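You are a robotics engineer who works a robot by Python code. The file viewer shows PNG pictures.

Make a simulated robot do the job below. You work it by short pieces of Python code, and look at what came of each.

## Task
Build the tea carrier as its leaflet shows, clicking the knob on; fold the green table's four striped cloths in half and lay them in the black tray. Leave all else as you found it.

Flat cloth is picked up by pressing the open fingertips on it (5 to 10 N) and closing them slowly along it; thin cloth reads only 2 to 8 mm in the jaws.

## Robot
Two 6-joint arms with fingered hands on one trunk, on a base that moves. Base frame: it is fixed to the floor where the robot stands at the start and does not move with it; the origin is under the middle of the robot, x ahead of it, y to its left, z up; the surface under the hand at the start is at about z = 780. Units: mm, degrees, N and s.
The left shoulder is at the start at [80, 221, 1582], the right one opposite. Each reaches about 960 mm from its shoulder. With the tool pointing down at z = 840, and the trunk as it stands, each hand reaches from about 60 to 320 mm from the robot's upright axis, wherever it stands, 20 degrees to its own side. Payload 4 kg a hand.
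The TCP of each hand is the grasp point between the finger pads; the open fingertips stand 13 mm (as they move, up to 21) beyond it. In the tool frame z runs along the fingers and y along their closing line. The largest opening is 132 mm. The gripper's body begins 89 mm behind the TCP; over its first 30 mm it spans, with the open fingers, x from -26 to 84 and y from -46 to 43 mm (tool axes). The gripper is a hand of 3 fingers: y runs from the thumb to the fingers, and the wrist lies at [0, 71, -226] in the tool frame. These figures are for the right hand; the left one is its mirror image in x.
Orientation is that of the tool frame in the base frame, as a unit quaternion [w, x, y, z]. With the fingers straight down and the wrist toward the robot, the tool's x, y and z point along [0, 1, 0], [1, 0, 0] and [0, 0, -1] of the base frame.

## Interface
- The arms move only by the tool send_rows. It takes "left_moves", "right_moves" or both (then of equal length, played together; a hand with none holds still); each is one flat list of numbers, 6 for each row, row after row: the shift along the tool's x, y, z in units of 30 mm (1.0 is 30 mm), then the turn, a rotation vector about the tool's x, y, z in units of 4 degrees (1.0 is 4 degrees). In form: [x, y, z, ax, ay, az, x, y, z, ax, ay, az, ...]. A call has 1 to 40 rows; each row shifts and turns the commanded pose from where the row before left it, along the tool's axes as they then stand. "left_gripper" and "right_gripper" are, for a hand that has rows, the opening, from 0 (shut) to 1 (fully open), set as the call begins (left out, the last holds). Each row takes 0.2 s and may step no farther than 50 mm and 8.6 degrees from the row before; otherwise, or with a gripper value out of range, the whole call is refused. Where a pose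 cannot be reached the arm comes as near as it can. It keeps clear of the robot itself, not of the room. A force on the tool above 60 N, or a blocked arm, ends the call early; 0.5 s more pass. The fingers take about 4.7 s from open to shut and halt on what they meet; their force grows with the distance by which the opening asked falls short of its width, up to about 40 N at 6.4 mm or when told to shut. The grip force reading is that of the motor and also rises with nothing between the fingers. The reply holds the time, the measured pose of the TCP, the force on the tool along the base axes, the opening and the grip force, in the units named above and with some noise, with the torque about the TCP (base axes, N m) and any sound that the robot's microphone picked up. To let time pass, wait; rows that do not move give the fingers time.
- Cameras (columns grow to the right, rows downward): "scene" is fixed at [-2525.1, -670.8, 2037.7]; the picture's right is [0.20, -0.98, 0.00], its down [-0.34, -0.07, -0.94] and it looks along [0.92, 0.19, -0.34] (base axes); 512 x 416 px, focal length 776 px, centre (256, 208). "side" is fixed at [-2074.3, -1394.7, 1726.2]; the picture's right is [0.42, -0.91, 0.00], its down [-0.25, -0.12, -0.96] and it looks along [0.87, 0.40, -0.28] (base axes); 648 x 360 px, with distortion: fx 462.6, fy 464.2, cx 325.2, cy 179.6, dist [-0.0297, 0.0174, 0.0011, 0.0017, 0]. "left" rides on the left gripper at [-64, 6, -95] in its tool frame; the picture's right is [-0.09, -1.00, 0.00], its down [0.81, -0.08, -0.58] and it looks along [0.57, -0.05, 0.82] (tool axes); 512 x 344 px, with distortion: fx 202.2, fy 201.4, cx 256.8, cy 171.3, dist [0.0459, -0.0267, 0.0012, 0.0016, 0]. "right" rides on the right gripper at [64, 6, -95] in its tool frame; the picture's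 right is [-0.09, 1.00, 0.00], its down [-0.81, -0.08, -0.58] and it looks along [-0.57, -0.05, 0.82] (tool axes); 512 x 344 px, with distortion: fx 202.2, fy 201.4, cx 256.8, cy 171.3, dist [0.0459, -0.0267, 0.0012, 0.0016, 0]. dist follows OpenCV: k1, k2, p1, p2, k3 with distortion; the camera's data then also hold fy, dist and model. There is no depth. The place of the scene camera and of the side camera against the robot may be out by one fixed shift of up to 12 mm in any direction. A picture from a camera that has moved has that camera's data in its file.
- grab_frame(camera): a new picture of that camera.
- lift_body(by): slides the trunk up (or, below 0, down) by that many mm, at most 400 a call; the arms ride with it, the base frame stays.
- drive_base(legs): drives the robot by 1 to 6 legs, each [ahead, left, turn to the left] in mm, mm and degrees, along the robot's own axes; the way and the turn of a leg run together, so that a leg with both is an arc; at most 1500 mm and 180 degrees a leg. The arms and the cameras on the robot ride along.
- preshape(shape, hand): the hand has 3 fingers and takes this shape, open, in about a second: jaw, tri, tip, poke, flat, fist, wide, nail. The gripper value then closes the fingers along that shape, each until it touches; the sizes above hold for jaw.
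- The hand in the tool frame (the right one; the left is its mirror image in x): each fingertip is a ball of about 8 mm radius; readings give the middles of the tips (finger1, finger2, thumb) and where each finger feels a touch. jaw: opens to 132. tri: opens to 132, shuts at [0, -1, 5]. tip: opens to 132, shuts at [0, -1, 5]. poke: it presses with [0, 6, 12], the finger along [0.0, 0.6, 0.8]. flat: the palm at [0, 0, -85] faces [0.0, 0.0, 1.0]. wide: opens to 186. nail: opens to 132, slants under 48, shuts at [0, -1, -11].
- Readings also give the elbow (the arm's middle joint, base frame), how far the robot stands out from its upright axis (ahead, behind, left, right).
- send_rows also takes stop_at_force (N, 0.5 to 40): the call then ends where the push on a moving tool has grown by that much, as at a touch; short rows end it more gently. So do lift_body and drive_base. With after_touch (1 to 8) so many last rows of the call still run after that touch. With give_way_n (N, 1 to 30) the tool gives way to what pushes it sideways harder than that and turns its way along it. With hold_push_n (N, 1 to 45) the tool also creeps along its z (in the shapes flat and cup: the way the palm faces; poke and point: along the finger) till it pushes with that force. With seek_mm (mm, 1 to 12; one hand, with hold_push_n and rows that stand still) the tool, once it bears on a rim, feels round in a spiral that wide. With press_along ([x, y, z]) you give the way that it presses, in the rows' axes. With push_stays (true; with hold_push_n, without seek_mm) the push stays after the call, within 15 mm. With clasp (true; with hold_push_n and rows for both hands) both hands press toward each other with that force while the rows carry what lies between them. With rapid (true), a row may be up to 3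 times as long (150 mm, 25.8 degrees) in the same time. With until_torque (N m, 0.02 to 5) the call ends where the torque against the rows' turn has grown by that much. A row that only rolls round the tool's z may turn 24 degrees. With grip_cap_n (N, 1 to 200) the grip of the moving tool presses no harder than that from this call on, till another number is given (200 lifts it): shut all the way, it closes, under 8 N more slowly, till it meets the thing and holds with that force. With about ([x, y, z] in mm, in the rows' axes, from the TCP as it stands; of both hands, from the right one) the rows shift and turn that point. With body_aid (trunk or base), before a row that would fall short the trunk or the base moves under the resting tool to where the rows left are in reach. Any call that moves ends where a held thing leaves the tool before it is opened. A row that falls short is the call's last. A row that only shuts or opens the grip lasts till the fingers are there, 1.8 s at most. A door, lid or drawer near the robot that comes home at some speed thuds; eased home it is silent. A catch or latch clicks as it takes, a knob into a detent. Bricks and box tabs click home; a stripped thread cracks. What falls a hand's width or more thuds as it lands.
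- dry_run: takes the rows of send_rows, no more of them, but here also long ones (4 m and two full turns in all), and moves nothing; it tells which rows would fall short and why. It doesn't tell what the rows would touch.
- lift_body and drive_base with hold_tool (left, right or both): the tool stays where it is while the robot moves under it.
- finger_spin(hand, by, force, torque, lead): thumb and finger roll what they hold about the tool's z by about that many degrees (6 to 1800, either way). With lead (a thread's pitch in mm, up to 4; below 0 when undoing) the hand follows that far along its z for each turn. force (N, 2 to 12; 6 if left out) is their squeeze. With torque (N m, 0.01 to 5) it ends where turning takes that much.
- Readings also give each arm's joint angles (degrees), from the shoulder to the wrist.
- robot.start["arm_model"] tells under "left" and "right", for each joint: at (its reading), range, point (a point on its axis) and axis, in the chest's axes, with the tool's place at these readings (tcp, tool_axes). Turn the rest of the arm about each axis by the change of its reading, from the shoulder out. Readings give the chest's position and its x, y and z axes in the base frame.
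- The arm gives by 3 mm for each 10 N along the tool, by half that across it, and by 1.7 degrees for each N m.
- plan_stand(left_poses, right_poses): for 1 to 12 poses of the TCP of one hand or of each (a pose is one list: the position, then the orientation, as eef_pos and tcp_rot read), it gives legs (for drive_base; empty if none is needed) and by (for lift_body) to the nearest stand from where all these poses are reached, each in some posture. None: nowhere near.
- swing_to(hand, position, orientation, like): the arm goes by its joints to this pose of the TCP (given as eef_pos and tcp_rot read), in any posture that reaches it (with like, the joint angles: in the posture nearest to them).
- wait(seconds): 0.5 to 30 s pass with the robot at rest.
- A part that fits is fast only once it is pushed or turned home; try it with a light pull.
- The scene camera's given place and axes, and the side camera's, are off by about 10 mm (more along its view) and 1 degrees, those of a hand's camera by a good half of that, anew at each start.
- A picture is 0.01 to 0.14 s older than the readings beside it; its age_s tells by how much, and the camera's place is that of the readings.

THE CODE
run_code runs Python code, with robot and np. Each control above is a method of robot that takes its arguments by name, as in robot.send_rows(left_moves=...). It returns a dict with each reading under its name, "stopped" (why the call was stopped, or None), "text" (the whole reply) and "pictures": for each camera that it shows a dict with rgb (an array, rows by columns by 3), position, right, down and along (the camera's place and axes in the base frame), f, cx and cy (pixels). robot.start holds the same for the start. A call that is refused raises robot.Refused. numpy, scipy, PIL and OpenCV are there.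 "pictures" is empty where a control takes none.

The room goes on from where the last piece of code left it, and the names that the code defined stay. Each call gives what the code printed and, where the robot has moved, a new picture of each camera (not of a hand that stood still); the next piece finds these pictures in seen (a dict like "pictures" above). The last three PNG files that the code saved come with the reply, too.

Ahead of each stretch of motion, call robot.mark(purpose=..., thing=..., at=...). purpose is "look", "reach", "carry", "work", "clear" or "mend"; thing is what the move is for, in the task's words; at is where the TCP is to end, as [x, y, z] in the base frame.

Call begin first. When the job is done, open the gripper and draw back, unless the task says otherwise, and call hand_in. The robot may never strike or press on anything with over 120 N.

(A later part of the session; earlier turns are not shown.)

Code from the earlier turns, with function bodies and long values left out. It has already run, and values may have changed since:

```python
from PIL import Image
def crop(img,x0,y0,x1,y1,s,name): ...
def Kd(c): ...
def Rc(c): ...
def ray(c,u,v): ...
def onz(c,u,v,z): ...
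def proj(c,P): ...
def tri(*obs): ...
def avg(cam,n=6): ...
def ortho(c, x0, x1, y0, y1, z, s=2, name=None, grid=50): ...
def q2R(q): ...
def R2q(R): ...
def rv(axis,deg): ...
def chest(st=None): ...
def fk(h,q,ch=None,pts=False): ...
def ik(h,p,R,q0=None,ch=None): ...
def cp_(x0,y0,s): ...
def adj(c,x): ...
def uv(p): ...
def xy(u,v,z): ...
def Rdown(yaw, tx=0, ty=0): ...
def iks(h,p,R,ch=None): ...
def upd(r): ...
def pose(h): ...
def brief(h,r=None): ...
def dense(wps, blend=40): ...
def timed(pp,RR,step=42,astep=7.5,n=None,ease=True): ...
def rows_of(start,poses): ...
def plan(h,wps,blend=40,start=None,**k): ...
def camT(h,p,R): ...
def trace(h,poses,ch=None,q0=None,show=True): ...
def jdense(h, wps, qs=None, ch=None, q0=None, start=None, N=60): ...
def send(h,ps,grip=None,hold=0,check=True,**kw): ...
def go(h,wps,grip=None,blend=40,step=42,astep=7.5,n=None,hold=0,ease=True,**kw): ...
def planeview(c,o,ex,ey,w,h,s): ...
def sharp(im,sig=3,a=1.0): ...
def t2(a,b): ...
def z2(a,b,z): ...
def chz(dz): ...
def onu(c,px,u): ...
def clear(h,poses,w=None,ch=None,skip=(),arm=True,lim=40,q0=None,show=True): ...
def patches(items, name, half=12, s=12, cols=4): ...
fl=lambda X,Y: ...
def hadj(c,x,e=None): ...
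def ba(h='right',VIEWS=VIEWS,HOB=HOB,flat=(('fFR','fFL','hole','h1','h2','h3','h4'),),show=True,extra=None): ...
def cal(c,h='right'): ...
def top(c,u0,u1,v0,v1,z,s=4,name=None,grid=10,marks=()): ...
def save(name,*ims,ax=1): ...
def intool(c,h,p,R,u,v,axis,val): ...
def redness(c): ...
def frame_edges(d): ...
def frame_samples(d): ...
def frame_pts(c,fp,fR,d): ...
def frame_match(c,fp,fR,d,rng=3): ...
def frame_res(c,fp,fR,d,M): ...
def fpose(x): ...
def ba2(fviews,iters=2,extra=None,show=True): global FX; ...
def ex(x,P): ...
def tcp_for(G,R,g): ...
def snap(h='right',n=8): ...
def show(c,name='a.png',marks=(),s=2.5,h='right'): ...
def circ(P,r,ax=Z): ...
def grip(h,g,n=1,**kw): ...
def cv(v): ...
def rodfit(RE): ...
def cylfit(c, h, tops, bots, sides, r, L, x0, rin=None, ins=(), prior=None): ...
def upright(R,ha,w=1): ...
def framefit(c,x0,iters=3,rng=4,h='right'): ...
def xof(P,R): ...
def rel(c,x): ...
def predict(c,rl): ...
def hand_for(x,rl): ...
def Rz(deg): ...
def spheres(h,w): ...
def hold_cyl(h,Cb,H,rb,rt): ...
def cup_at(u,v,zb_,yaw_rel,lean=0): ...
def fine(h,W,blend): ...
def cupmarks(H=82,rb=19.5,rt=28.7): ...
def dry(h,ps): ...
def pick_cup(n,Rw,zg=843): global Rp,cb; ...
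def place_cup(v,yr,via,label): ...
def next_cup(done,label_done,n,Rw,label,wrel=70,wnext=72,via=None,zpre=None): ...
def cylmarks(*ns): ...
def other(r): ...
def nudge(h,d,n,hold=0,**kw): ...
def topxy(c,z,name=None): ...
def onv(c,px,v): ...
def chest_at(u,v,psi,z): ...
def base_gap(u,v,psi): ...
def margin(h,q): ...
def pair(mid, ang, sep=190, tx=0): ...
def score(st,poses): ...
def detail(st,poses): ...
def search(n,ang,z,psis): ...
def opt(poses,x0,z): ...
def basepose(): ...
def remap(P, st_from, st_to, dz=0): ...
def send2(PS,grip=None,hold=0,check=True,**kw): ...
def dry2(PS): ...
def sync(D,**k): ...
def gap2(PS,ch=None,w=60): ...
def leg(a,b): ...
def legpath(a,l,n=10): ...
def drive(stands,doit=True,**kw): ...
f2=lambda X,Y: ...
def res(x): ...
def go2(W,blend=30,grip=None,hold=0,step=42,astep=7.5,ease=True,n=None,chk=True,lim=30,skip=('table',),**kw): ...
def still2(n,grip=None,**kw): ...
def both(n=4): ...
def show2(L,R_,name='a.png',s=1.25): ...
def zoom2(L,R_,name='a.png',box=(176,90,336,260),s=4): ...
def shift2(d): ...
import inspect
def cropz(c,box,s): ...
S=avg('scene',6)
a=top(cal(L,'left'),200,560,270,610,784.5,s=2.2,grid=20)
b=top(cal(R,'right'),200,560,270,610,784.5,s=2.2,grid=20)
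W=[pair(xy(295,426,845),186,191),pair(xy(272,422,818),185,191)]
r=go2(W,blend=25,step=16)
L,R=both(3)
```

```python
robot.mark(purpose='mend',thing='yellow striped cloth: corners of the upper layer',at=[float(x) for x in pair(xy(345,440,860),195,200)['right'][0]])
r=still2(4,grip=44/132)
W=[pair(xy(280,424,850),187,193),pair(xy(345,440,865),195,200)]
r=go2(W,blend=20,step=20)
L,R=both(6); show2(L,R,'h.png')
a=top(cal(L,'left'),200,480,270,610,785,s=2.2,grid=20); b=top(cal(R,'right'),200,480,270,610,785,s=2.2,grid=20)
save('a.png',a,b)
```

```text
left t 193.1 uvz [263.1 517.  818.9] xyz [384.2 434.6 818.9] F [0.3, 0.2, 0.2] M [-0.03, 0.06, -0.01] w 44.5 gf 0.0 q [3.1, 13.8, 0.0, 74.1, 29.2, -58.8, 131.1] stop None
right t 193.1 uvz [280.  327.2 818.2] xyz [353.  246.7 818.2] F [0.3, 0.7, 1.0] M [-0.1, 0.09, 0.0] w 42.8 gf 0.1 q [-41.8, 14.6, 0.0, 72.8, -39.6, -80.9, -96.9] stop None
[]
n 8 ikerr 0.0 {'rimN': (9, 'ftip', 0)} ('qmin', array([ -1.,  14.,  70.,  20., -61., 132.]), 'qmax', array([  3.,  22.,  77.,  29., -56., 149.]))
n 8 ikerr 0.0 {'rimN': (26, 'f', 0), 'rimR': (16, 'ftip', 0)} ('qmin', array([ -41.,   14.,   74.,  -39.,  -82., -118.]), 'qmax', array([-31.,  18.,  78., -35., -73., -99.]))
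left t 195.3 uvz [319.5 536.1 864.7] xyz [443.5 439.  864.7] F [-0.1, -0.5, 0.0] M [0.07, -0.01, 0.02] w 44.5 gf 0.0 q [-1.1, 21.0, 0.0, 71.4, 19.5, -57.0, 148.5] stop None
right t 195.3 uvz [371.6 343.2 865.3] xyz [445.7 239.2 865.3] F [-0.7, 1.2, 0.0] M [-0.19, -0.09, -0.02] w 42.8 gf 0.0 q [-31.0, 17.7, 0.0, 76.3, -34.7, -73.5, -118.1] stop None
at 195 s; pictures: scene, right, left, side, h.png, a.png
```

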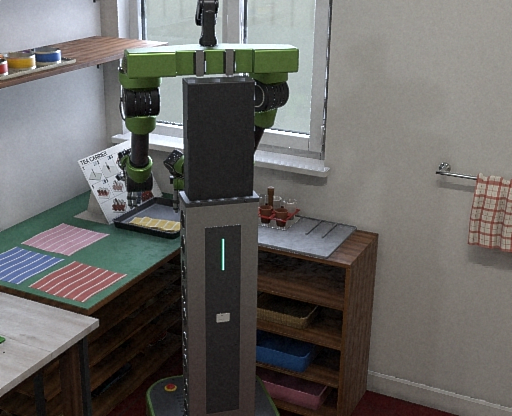

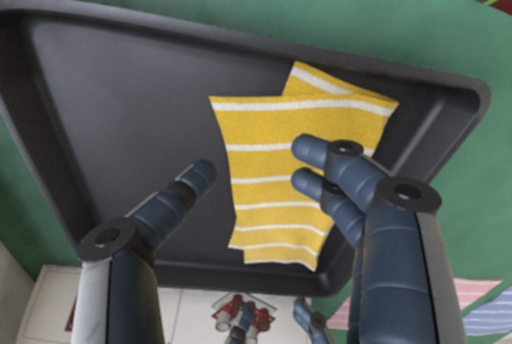

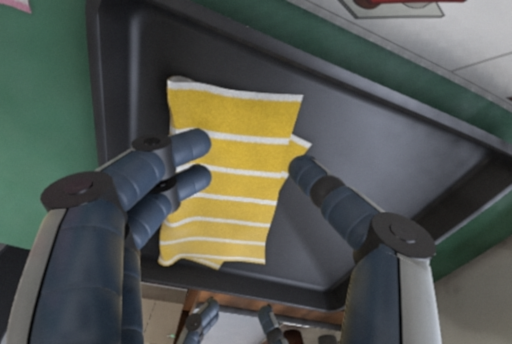

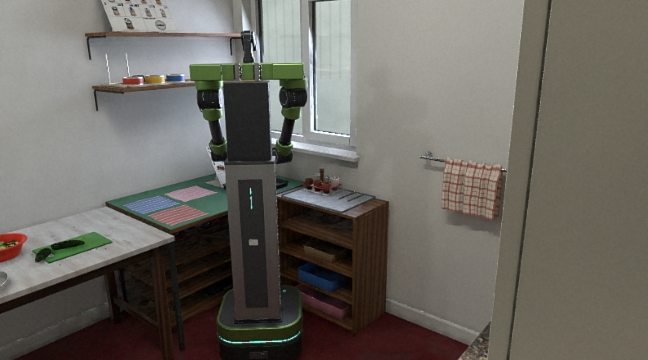

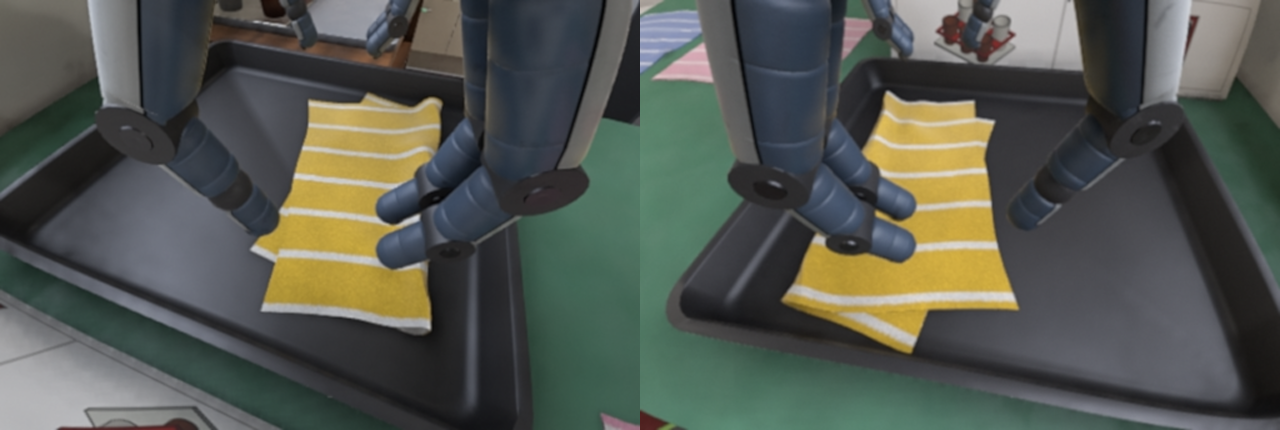

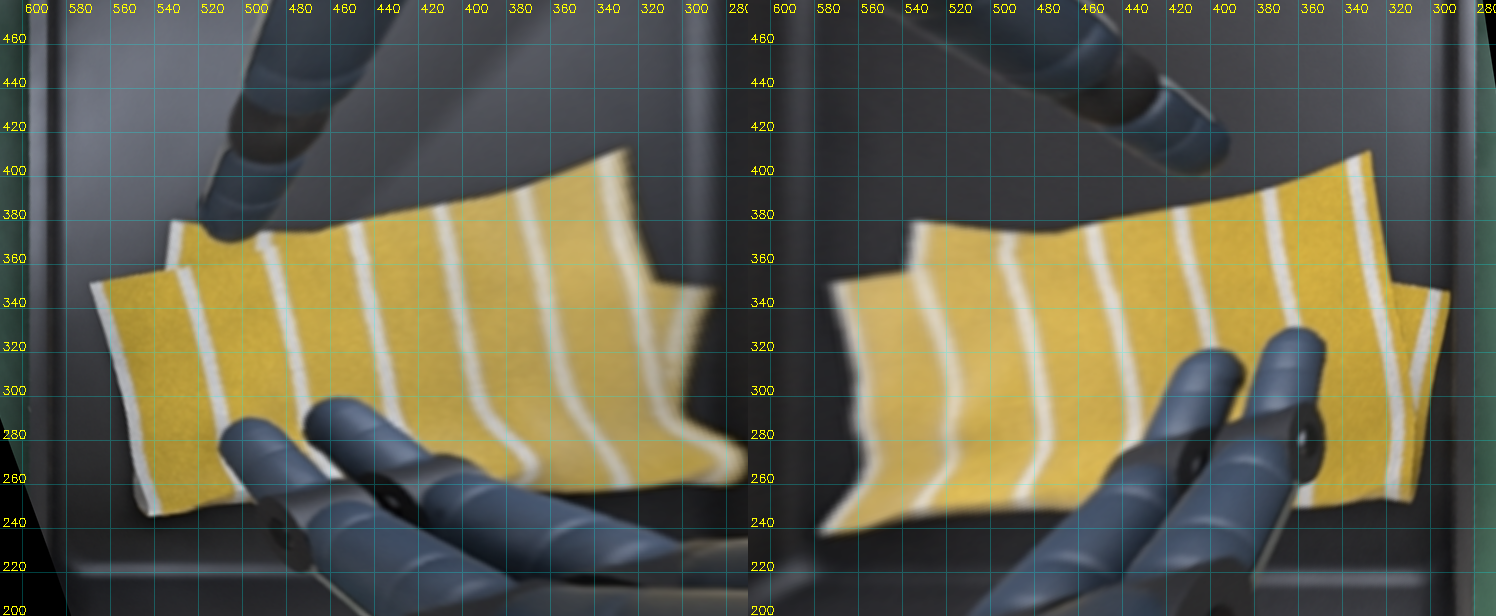

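```python
Rm=Rdown(193,-0.8,0)
tips=np.array([[12,29.5,5],[-12,29.5,5],[0,-30.5,4]]); print((tips@Rm.T)[:,2])
Wp={'left':(xy(319,537.5,804),Rm),'right':(xy(363,347,804),Rm)}
robot.mark(purpose='mend',thing='yellow striped cloth: pinch the upper layer at its corners',at=[float(x) for x in Wp['right'][0]])
r=go2([Wp],step=20)
r=still2(5,hold_push_n=7)
print(r['text'])
L,R=both(4); show2(L,R,'h.png')
```

```text
[-4.6 -4.6 -4.4]
n 5 ikerr 0.0 {} ('qmin', array([ -1.,  22.,  56.,  20., -55., 141.]), 'qmax', array([ -1.,  24.,  69.,  24., -47., 148.]))
n 5 ikerr 0.0 {'rimR': (27, 'f', 4)} ('qmin', array([ -32.,   18.,   62.,  -37.,  -72., -117.]), 'qmax', array([ -31.,   20.,   74.,  -35.,  -66., -109.]))
left t 196.8 uvz [319.6 537.5 803.7] xyz [444.  440.4 803.7] F [-0.1, 0.2, 0.0] M [-0.05, -0.01, 0.02] w 44.5 gf 0.0 q [-1.0, 23.8, 0.0, 57.0, 23.3, -47.4, 141.4] stop None
right t 196.8 uvz [363.2 347.4 804. ] xyz [438.6 245.4 804. ] F [0.0, 0.8, 0.7] M [-0.12, 0.03, 0.0] w 42.8 gf 0.0 q [-31.9, 19.6, 0.0, 63.3, -37.4, -65.9, -108.4] stop None
left t 198.5 uvz [319.4 538.1 799.4] xyz [444.  441.  799.4] F [-1.1, 0.1, 8.1] M [-0.01, 0.26, 0.02] w 44.2 gf 0.0 q [-1.0, 24.6, 0.0, 54.9, 23.5, -46.3, 140.9] stop None
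right t 198.5 uvz [362.8 347.  799.5] xyz [438.1 245.1 799.5] F [-0.1, 0.3, 7.2] M [-0.16, 0.13, -0.02] w 43.9 gf 0.0 q [-31.8, 20.2, 0.0, 61.6, -37.4, -65.1, -107.9] stop None
[]
time: 198.5
left_eef_pos: [444.0, 441.0, 799.4]
left_tcp_rot: [-0.005, -0.7, 0.714, 0.009]
left_contact_force: [-1.1, 0.1, 8.1]
left_mean force: [-0.63, 0.08, 5.02]
left_moment: [-0.01, 0.26, 0.02]
left_grip_width: 44.2
left_gripper_force: 0.0
left_shape: jaw
left_fingertips: [[-12.4, 29.7, 5.8], [12.0, 30.3, 4.8], [0.2, -31.2, 4.6]]
left_joint angles: [-1.0, 24.6, 0.0, 54.9, 23.5, -46.3, 140.9]
left_elbow: [82.0, 293.0, 1127.0]
right_eef_pos: [438.1, 245.1, 799.5]
right_tcp_rot: [-0.002, -0.698, 0.716, 0.006]
right_contact_force: [-0.1, 0.3, 7.2]
right_mean force: [-0.2, 0.33, 3.99]
right_moment: [-0.16, 0.13, -0.02]
right_grip_width: 43.9
right_gripper_force: 0.0
right_shape: jaw
right_fingertips: [[12.4, 29.8, 4.9], [-10.6, 31.0, 5.3], [-0.1, -31.2, 3.9]]
right_joint angles: [-31.8, 20.2, 0.0, 61.6, -37.4, -65.1, -107.9]
right_elbow: [199.0, -42.0, 1113.0]
left joints allow a turn about the tool's z of: [60.0, -20.0]
right joints allow a turn about the tool's z of: [70.0, -50.0]
trunk travel left (down, up): [-704.0, 136.0]
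robot x, y, heading: [-62.2, -26.1, 27.4]
stands out: [730.0, 290.0, 290.0, 320.0]
chest position: [-56.5, -23.2, 1451.9]
chest axes: [[0.8873, 0.4611, -0.0012], [-0.4611, 0.8873, -0.0003], [0.001, 0.0008, 1.0]]
at 199 s; pictures: scene, right, left, side, h.png
```

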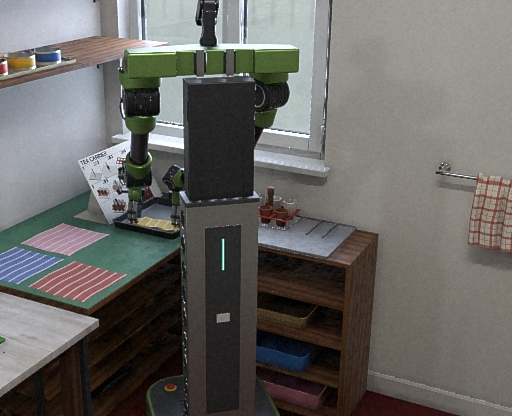

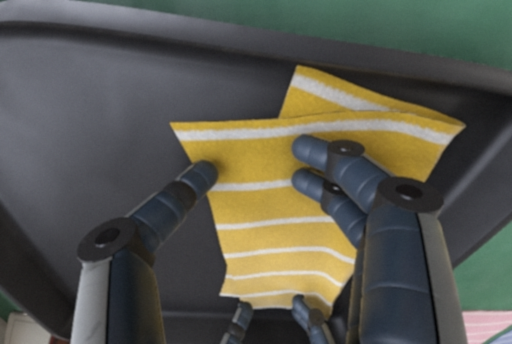

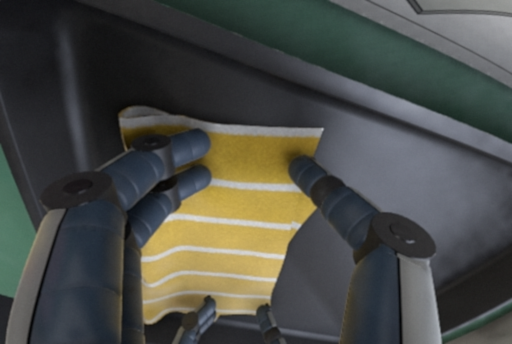

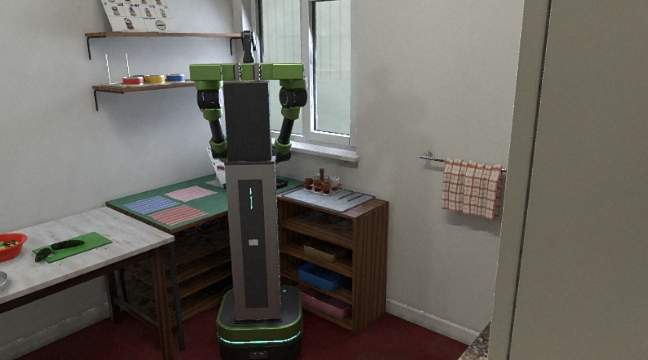

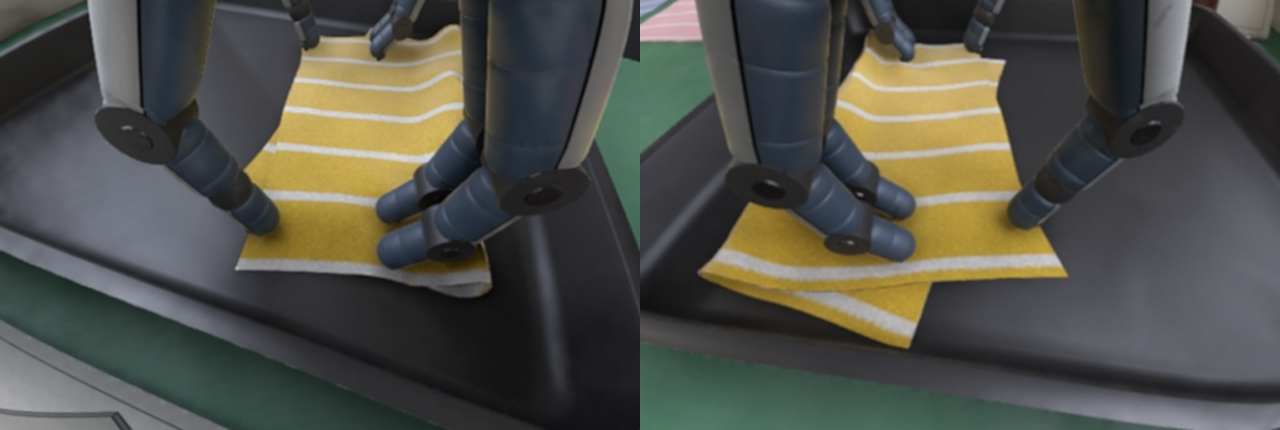

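```python
r=upd(robot.send_rows(left_moves=[0,0,0,-1.8/4,0,0]+[0.]*18,right_moves=[0,0,0,-1.0/4,0,0]+[0.]*18,hold_push_n=7)); brief('left'); brief('right')
r=still2(10,grip=0,hold_push_n=7,grip_cap_n=25)
print(r['stopped'], r['left_fingertips'], r['right_fingertips'])
L,R=both(4); show2(L,R,'h.png')
```

```text
left t 199.8 uvz [320.2 538.2 799.3] xyz [444.8 440.9 799.3] F [-0.4, 0.1, 7.3] M [-0.02, -0.11, 0.02] w 42.8 gf 0.1 q [-1.2, 25.5, 0.0, 53.7, 22.9, -47.0, 141.3] stop None
    ['left_touch: [-, -, [0.7, -33.6, 14.2]]']
right t 199.8 uvz [363.  347.  799.8] xyz [438.3 245.1 799.8] F [0.3, 1.1, 6.6] M [-0.14, -0.04, -0.01] w 43.2 gf 0.0 q [-31.6, 20.5, 0.0, 61.4, -36.6, -65.3, -108.6] stop None
    ['left_touch: [-, -, [0.7, -33.6, 14.2]]']
left t 204.4 uvz [319.9 537.7 799.1] xyz [444.3 440.5 799.1] F [0.0, -2.6, 5.9] M [0.04, 0.02, 0.01] w 0.7 gf 24.5 q [-1.2, 25.6, 0.0, 53.6, 22.7, -47.2, 141.4] stop None
right t 204.4 uvz [362.2 347.9 798.8] xyz [437.8 246.1 798.8] F [-0.7, 2.9, 6.8] M [-0.05, -0.01, 0.04] w 0.3 gf 24.9 q [-31.6, 20.5, 0.0, 61.2, -36.4, -65.1, -108.6] stop None
[]
None [[-12.3, 4.8, 1.7], [11.9, 3.5, 5.4], [0.0, -9.0, 3.4]] [[12.2, 0.8, 3.1], [-11.6, 1.0, 3.7], [1.0, -10.5, 2.9]]
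at 204 s; pictures: scene, right, left, side, h.png
```

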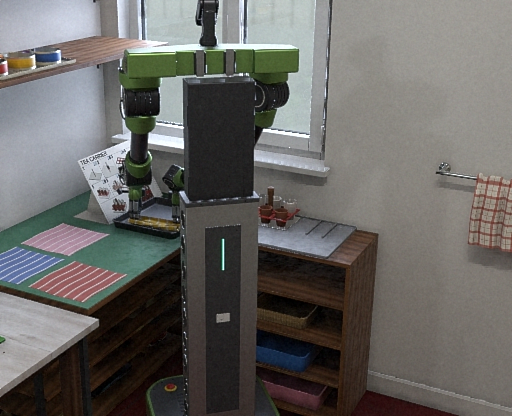

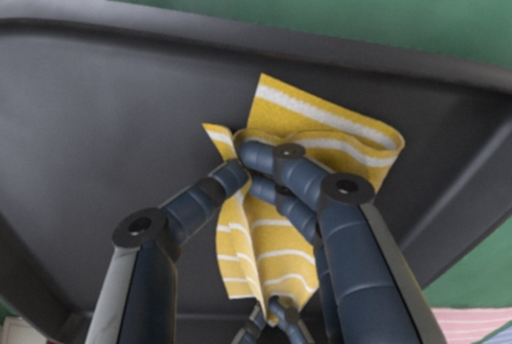

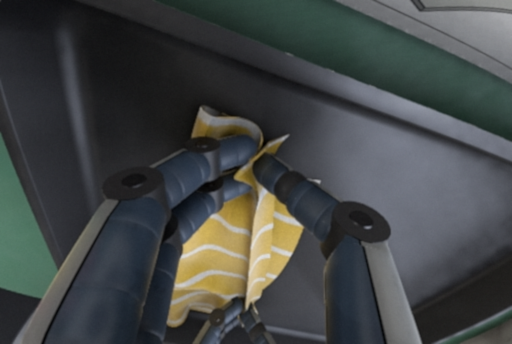

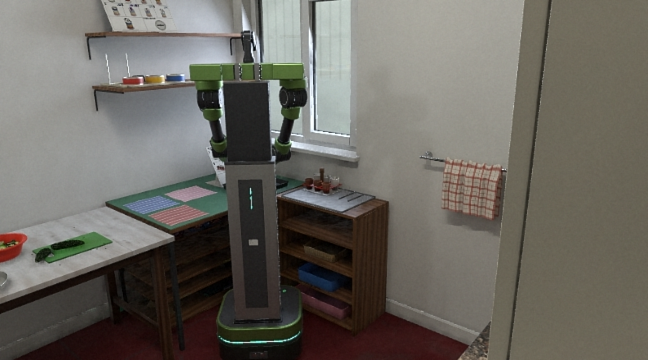

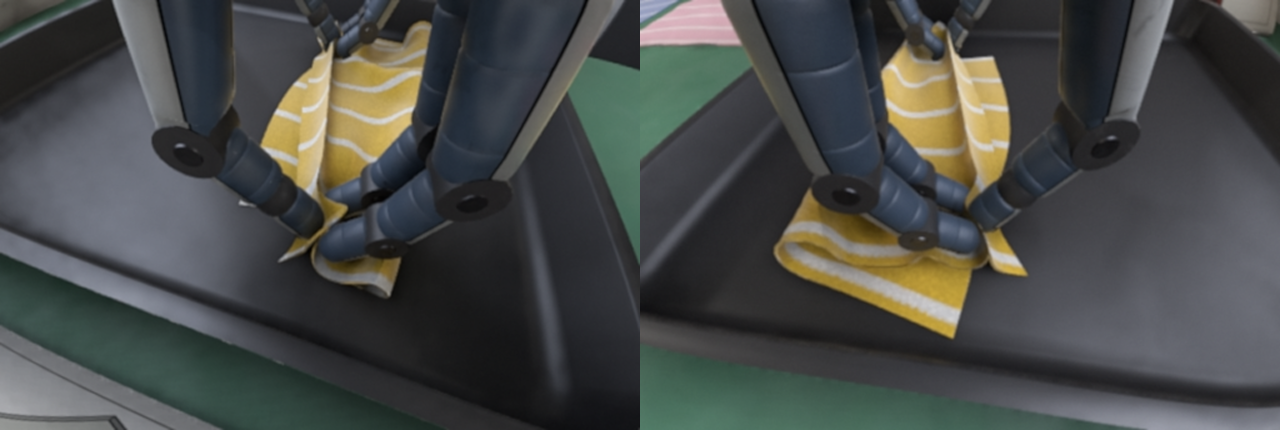

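```python
W=[pair(xy(341,442.8,822),193,193),pair(xy(335,441,865),190,192)]
robot.mark(purpose='mend',thing='yellow striped cloth: lift the upper layer',at=[float(x) for x in W[-1]['right'][0]])
r=go2(W,blend=15,step=14)
print(other(r))
L,R=both(4); show2(L,R,'h.png')
```

```text
n 7 ikerr 0.0 {} ('qmin', array([ -1.,  22.,  54.,  23., -58., 142.]), 'qmax', array([ -1.,  25.,  70.,  23., -47., 142.]))
n 7 ikerr 0.0 {} ('qmin', array([ -33.,   19.,   62.,  -37.,  -77., -112.]), 'qmax', array([ -31.,   21.,   75.,  -36.,  -66., -109.]))
left t 206.4 uvz [317.9 535.6 861.5] xyz [441.9 438.9 861.5] F [-0.1, -1.1, -0.6] M [-0.01, -0.03, 0.0] w 0.3 gf 25.0 q [-0.6, 21.1, 0.0, 70.8, 22.7, -58.1, 142.3] stop None
right t 206.4 uvz [351.7 346.3 861.6] xyz [427.2 247.2 861.6] F [0.2, 1.3, -0.4] M [-0.03, 0.03, 0.01] w 0.0 gf 24.6 q [-33.6, 18.0, 0.0, 75.3, -36.8, -77.0, -111.2] stop None
[]
at 207 s; pictures: scene, right, left, side, h.png
```

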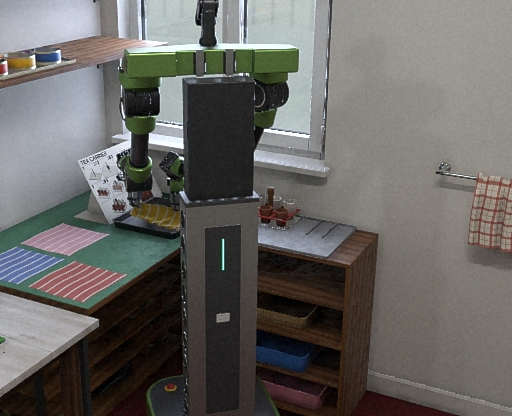

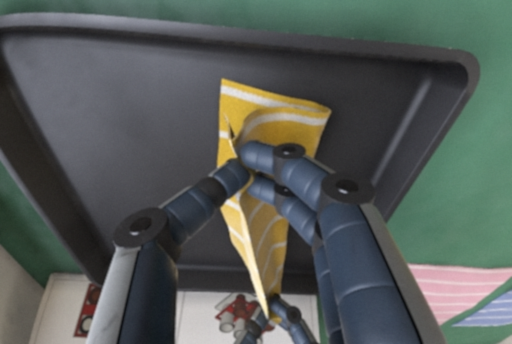

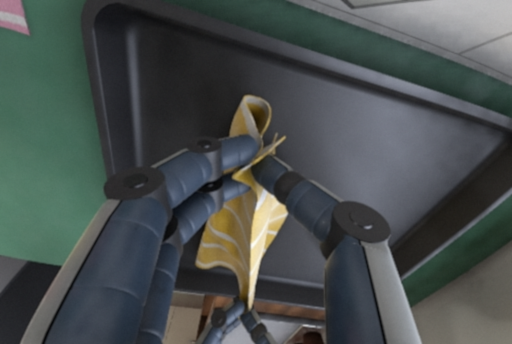

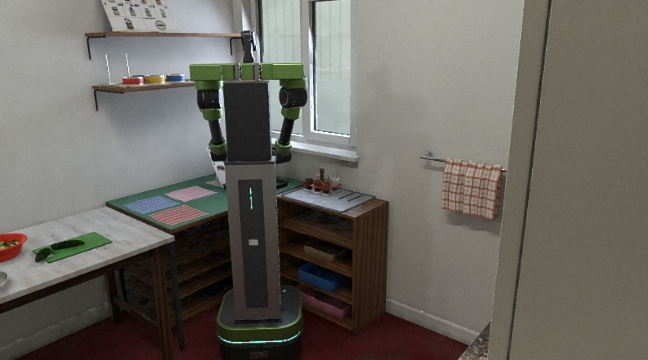

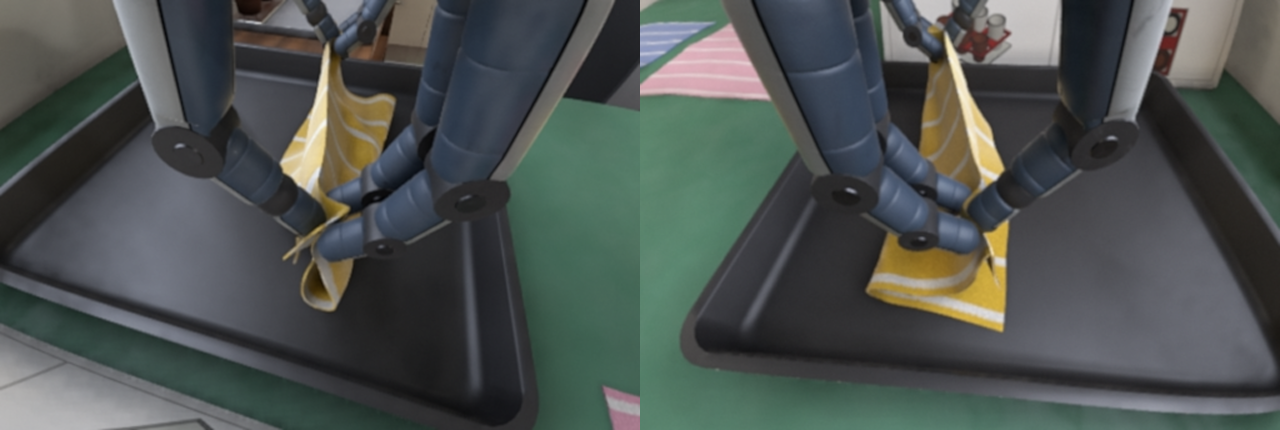

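```python
L,R=both(8)
Image.fromarray(np.hstack([cropz(L,(190,80,310,320),4),cropz(R,(200,70,340,310),4)])).save('a.png')
S=avg('scene',8); Image.fromarray(cropz(S,(105,175,195,245),10)).save('b.png')
```

```text
at 207 s; pictures: a.png, b.png
```

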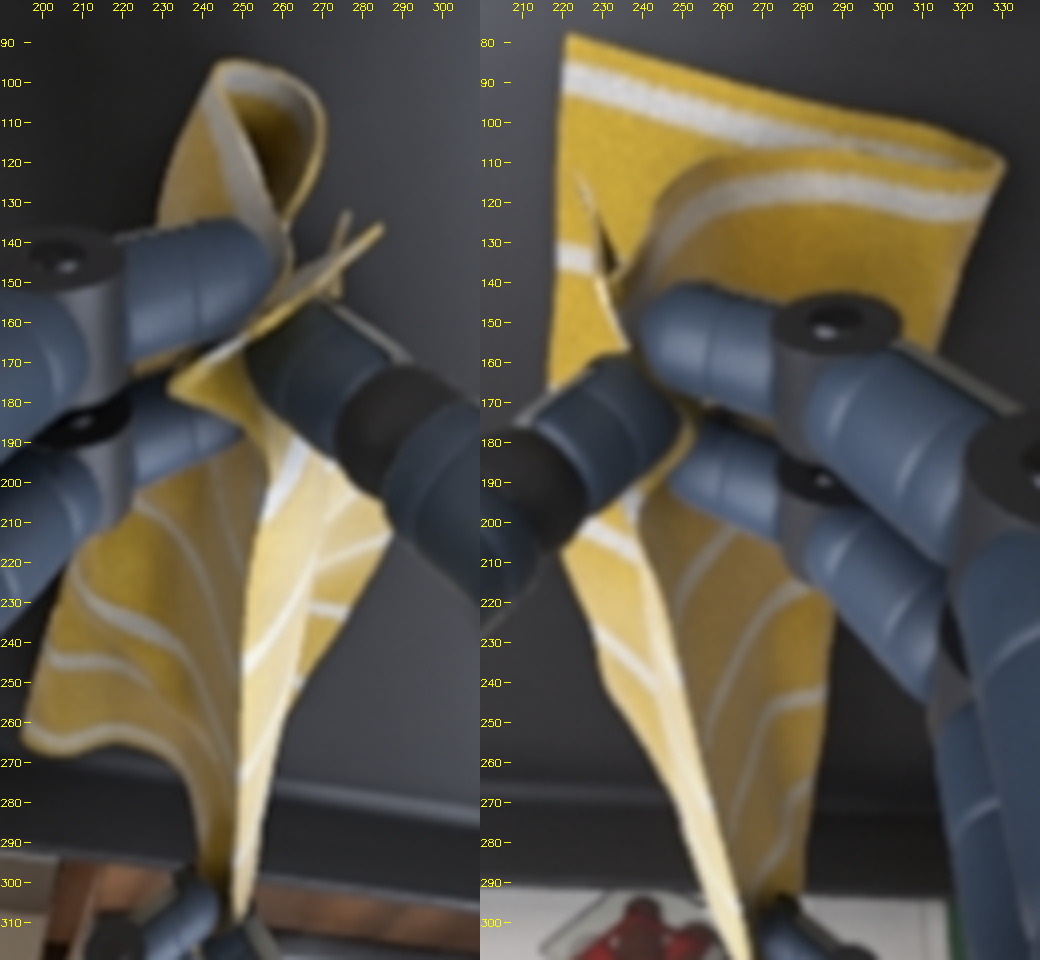

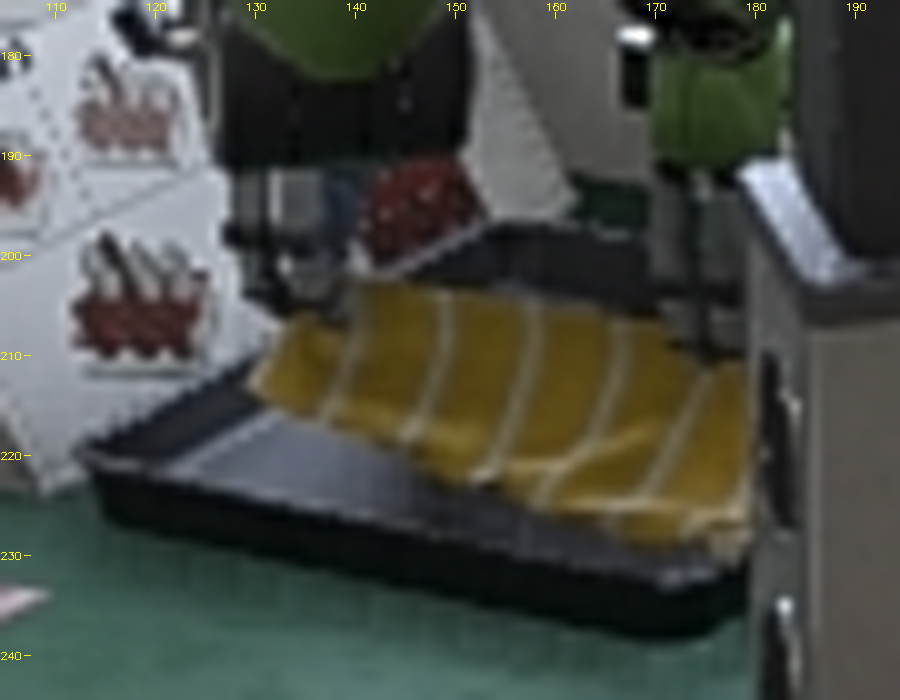

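```python
cR=cal(R,'right'); cL=cal(L,'left')
print('lower right corner',uv(onz(cR,221.5,78,785)),'edge',uv(onz(cR,310,101,785)),uv(onz(cR,217,166,785)))
for h,c,px in(('right',cR,(223.5,112)),('left',cL,(285,136)),('left',cL,(277,132.5))):
    o,r_=ray(c,*px); p=pose(h)[0]
    print(h,px,[uv(o+r_*(z-o[2])/r_[2]) for z in(850,840,830,820,810,800)])
a=top(cL,200,480,270,610,785,s=2.2,grid=20); b=top(cR,200,480,270,610,785,s=2.2,grid=20)
save('a.png',a,b)
```

```text
lower right corner [378.4 312.2 785. ] edge [305.7 324.7 785. ] [385.3 395.7 785. ]
right (223.5, 112) [array([368.9, 315.8, 850. ]), array([370.2, 319.3, 840. ]), array([371.5, 322.9, 830. ]), array([372.9, 326.5, 820. ]), array([374.2, 330.1, 810. ]), array([375.5, 333.6, 800. ])]
left (285, 136) [array([332.9, 555.3, 850. ]), array([335.5, 551.3, 840. ]), array([338.2, 547.2, 830. ]), array([340.9, 543.2, 820. ]), array([343.6, 539.2, 810. ]), array([346.3, 535.2, 800. ])]
left (277, 132.5) [array([327.8, 556.1, 850. ]), array([330. , 552.2, 840. ]), array([332.2, 548.2, 830. ]), array([334.4, 544.3, 820. ]), array([336.7, 540.4, 810. ]), array([338.9, 536.4, 800. ])]
at 207 s; pictures: a.png
```

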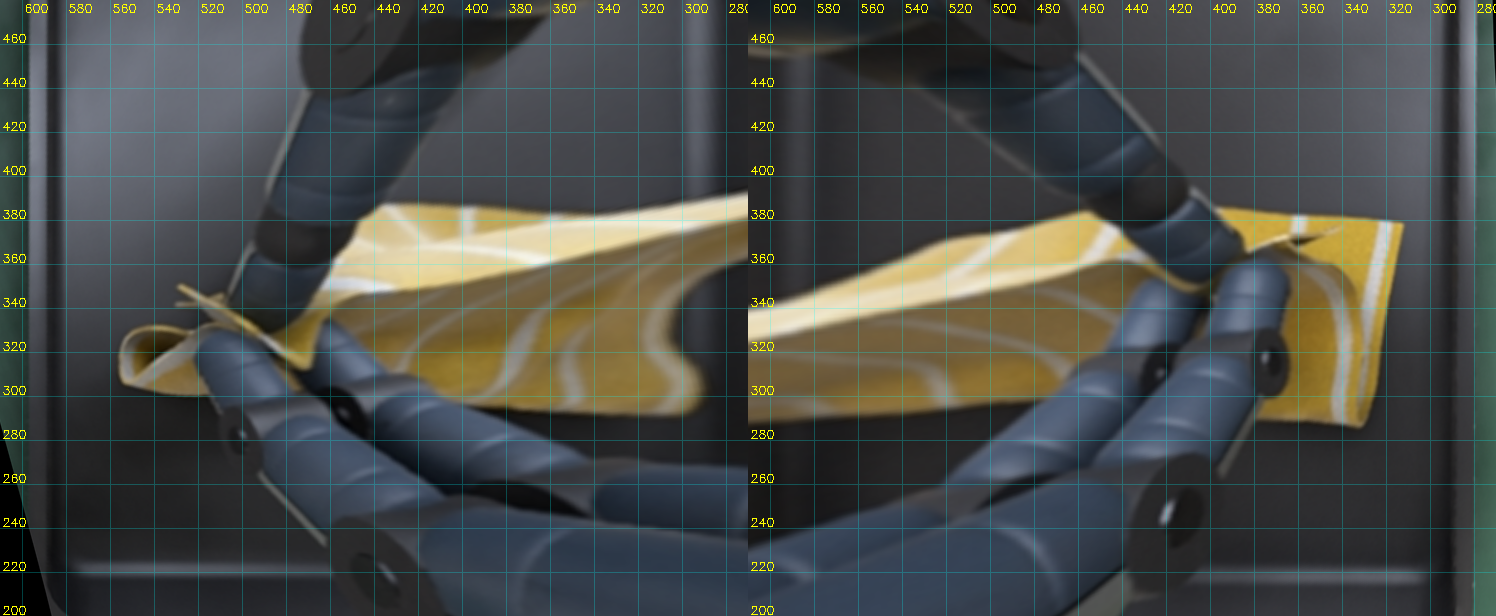

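```python
W=[{'left':(xy(322,535.5,835),Rdown(188,-0.8)),'right':(xy(352,346,852),Rdown(188,-0.8))},
   {'left':(xy(338,535.5,814),Rdown(184,-0.8)),'right':(xy(353,346,838),Rdown(184,-0.8))}]
robot.mark(purpose='mend',thing='yellow striped cloth: set the left end down and let go',at=[float(x) for x in W[-1]['left'][0]])
r=go2(W,blend=10,step=14)
L,R=both(4); show2(L,R,'h0.png')
r=upd(robot.send_rows(left_moves=[0.]*24,left_gripper=36/132)); brief('left'); brief('right')
L,R=both(4); show2(L,R,'h.png')
```

```text
n 6 ikerr 0.0 {} ('qmin', array([ -2.,  22.,  52.,  23., -57., 131.]), 'qmax', array([ -1.,  28.,  68.,  29., -50., 141.]))
n 6 ikerr 0.0 {} ('qmin', array([ -33.,   19.,   68.,  -38.,  -77., -111.]), 'qmax', array([ -33.,   20.,   74.,  -37.,  -77., -104.]))
left t 208.8 uvz [337.8 535.2 814.1] xyz [461.  433.6 814.1] F [-0.4, -0.8, 0.6] M [0.01, -0.05, 0.02] w 0.3 gf 25.0 q [-1.4, 27.3, 0.0, 53.4, 28.8, -51.3, 131.3] stop None
right t 208.8 uvz [353.  345.4 837.8] xyz [428.2 246.  837.8] F [-0.3, 1.5, 0.6] M [-0.13, 0.0, 0.01] w 0.0 gf 25.7 q [-33.4, 19.7, 0.0, 69.0, -37.9, -77.3, -103.6] stop None
left t 210.3 uvz [337.9 535.4 813.7] xyz [461.2 433.7 813.7] F [-0.3, -0.3, 0.3] M [0.05, -0.03, 0.01] w 36.7 gf 0.1 q [-1.3, 27.3, 0.0, 53.2, 28.9, -51.2, 131.2] stop None
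right t 210.3 uvz [353.1 345.3 837.7] xyz [428.3 245.9 837.7] F [-0.4, 0.6, 0.4] M [-0.1, -0.02, 0.01] w 0.0 gf 25.3 q [-33.4, 19.7, 0.0, 69.0, -37.9, -77.3, -103.6] stop None
at 210 s; pictures: scene, right, left, side, h0.png, h.png
```

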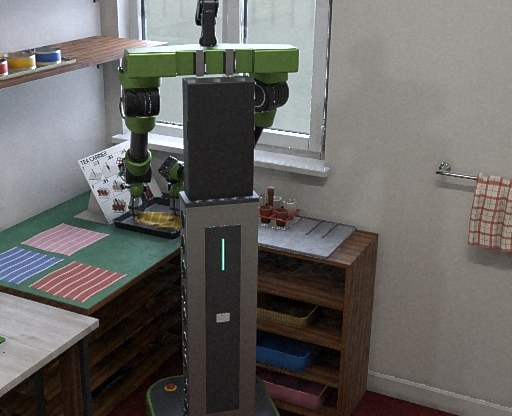

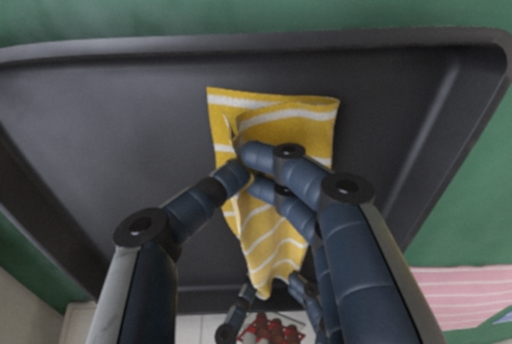

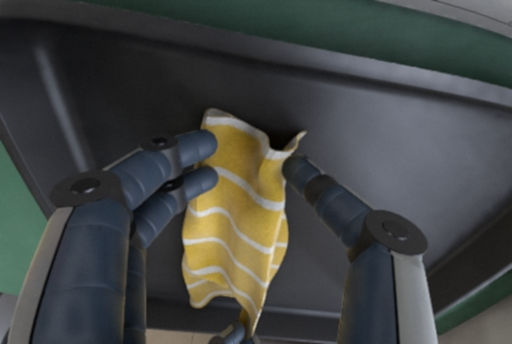

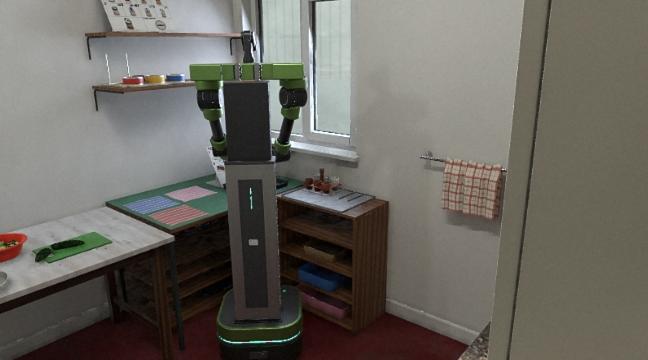

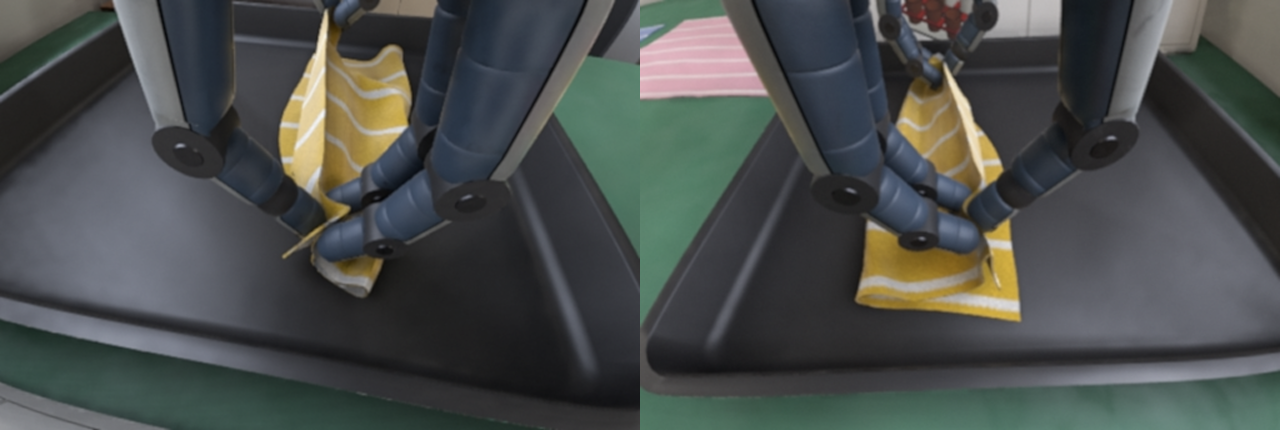

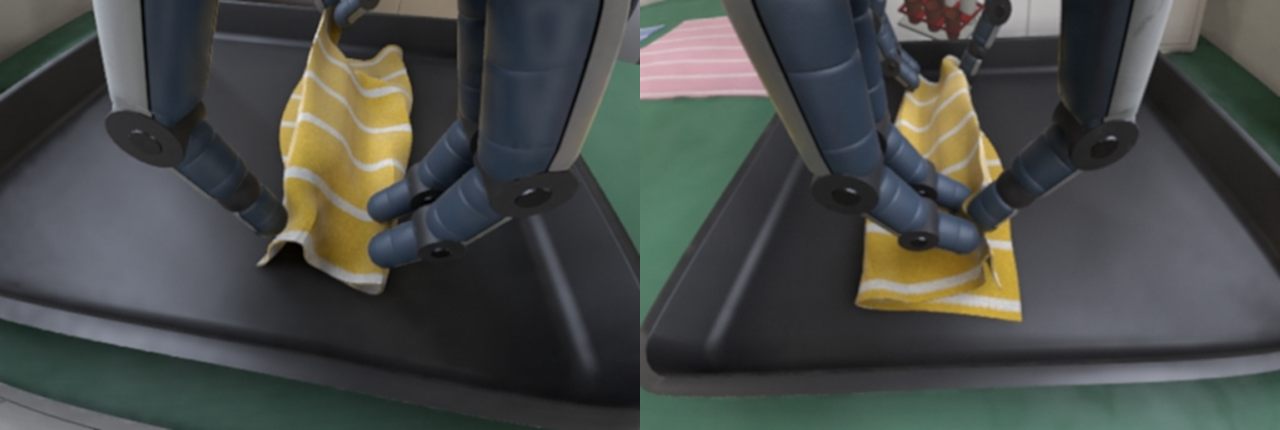

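```python
L,R=both(10)
def gam(im,g=0.7): return (255*(im/255.)**g).astype(np.uint8)
Image.fromarray(gam(np.hstack([cropz(L,(175,95,320,235),6)]))).save('a.png')
Image.fromarray(gam(np.hstack([cropz(R,(200,200,330,330),6)]))).save('c.png')
S=avg('scene',10); Image.fromarray(cropz(S,(115,190,185,240),14)).save('b.png')
```

```text
at 210 s; pictures: a.png, c.png, b.png
```

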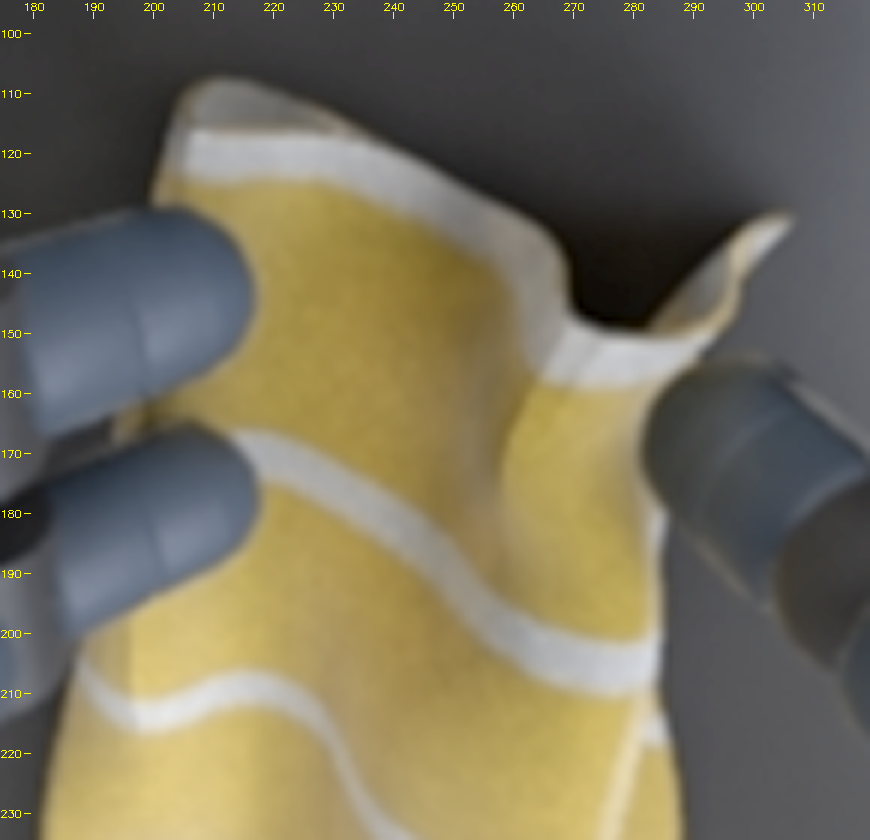

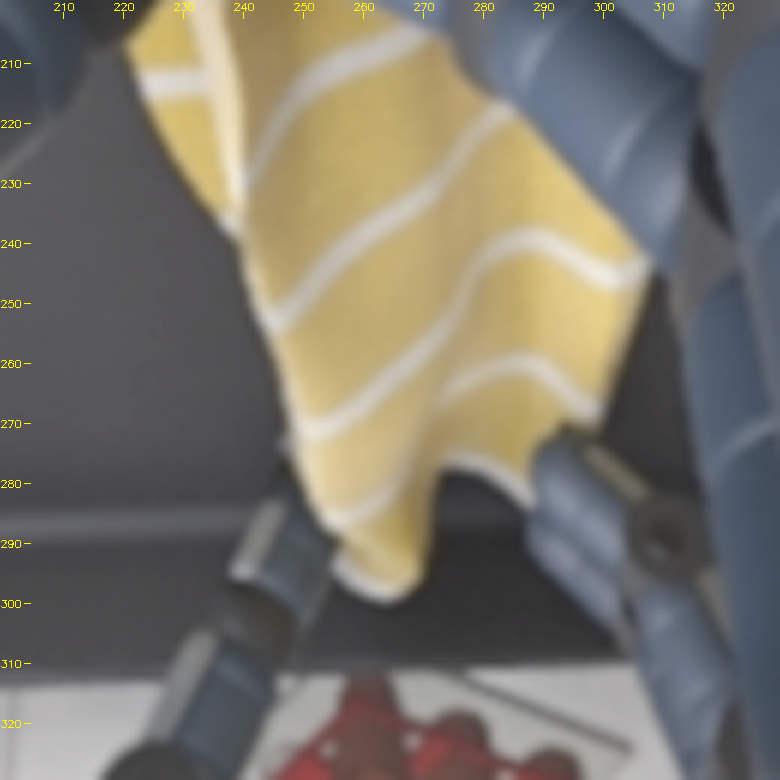

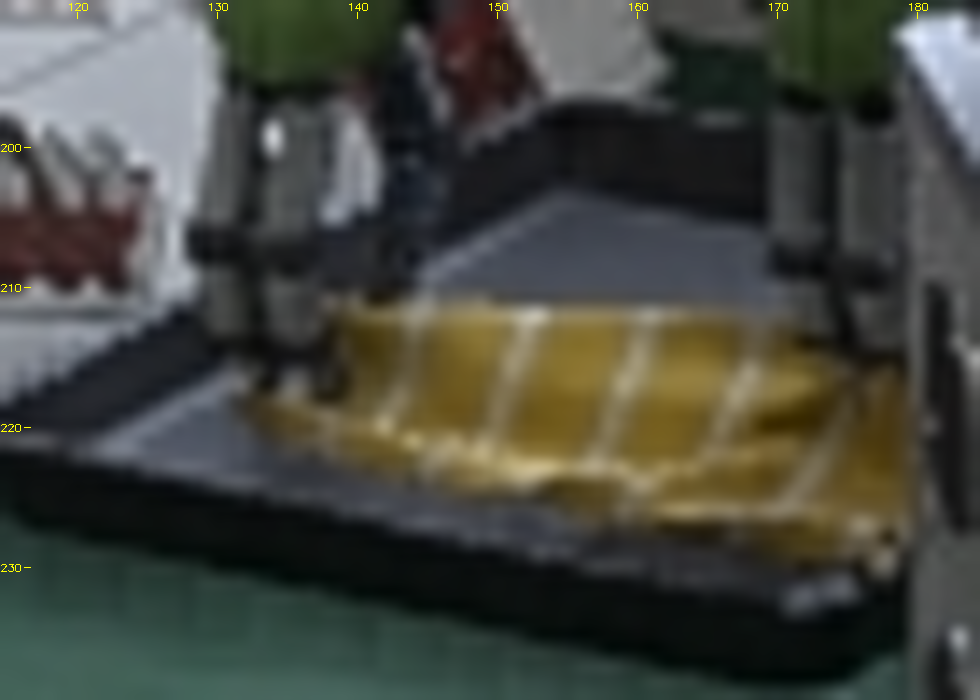

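```python
robot.mark(purpose='clear',thing='yellow striped cloth, left end',at=[float(x) for x in xy(345,545,865)])
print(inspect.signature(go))
r=go('left',[(xy(343,538,835),Rdown(184,-0.8)),(xy(345,548,862),Rdown(182,-0.8))],step=18,grip=44/132)
L,R=both(8); show2(L,R,'h.png')
cR=cal(R,'right'); cL=cal(L,'left')
a=top(cL,240,440,290,600,785,s=2.4,grid=20); b=top(cR,240,440,290,600,785,s=2.4,grid=20)
save('a.png',a,b)
```

```text
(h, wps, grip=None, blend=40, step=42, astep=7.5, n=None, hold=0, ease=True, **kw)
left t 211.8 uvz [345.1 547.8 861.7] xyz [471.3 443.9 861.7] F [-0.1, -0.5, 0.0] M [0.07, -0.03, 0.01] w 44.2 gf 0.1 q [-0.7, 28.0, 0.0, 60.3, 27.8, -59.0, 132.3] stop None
at 212 s; pictures: scene, left, side, h.png, a.png
```

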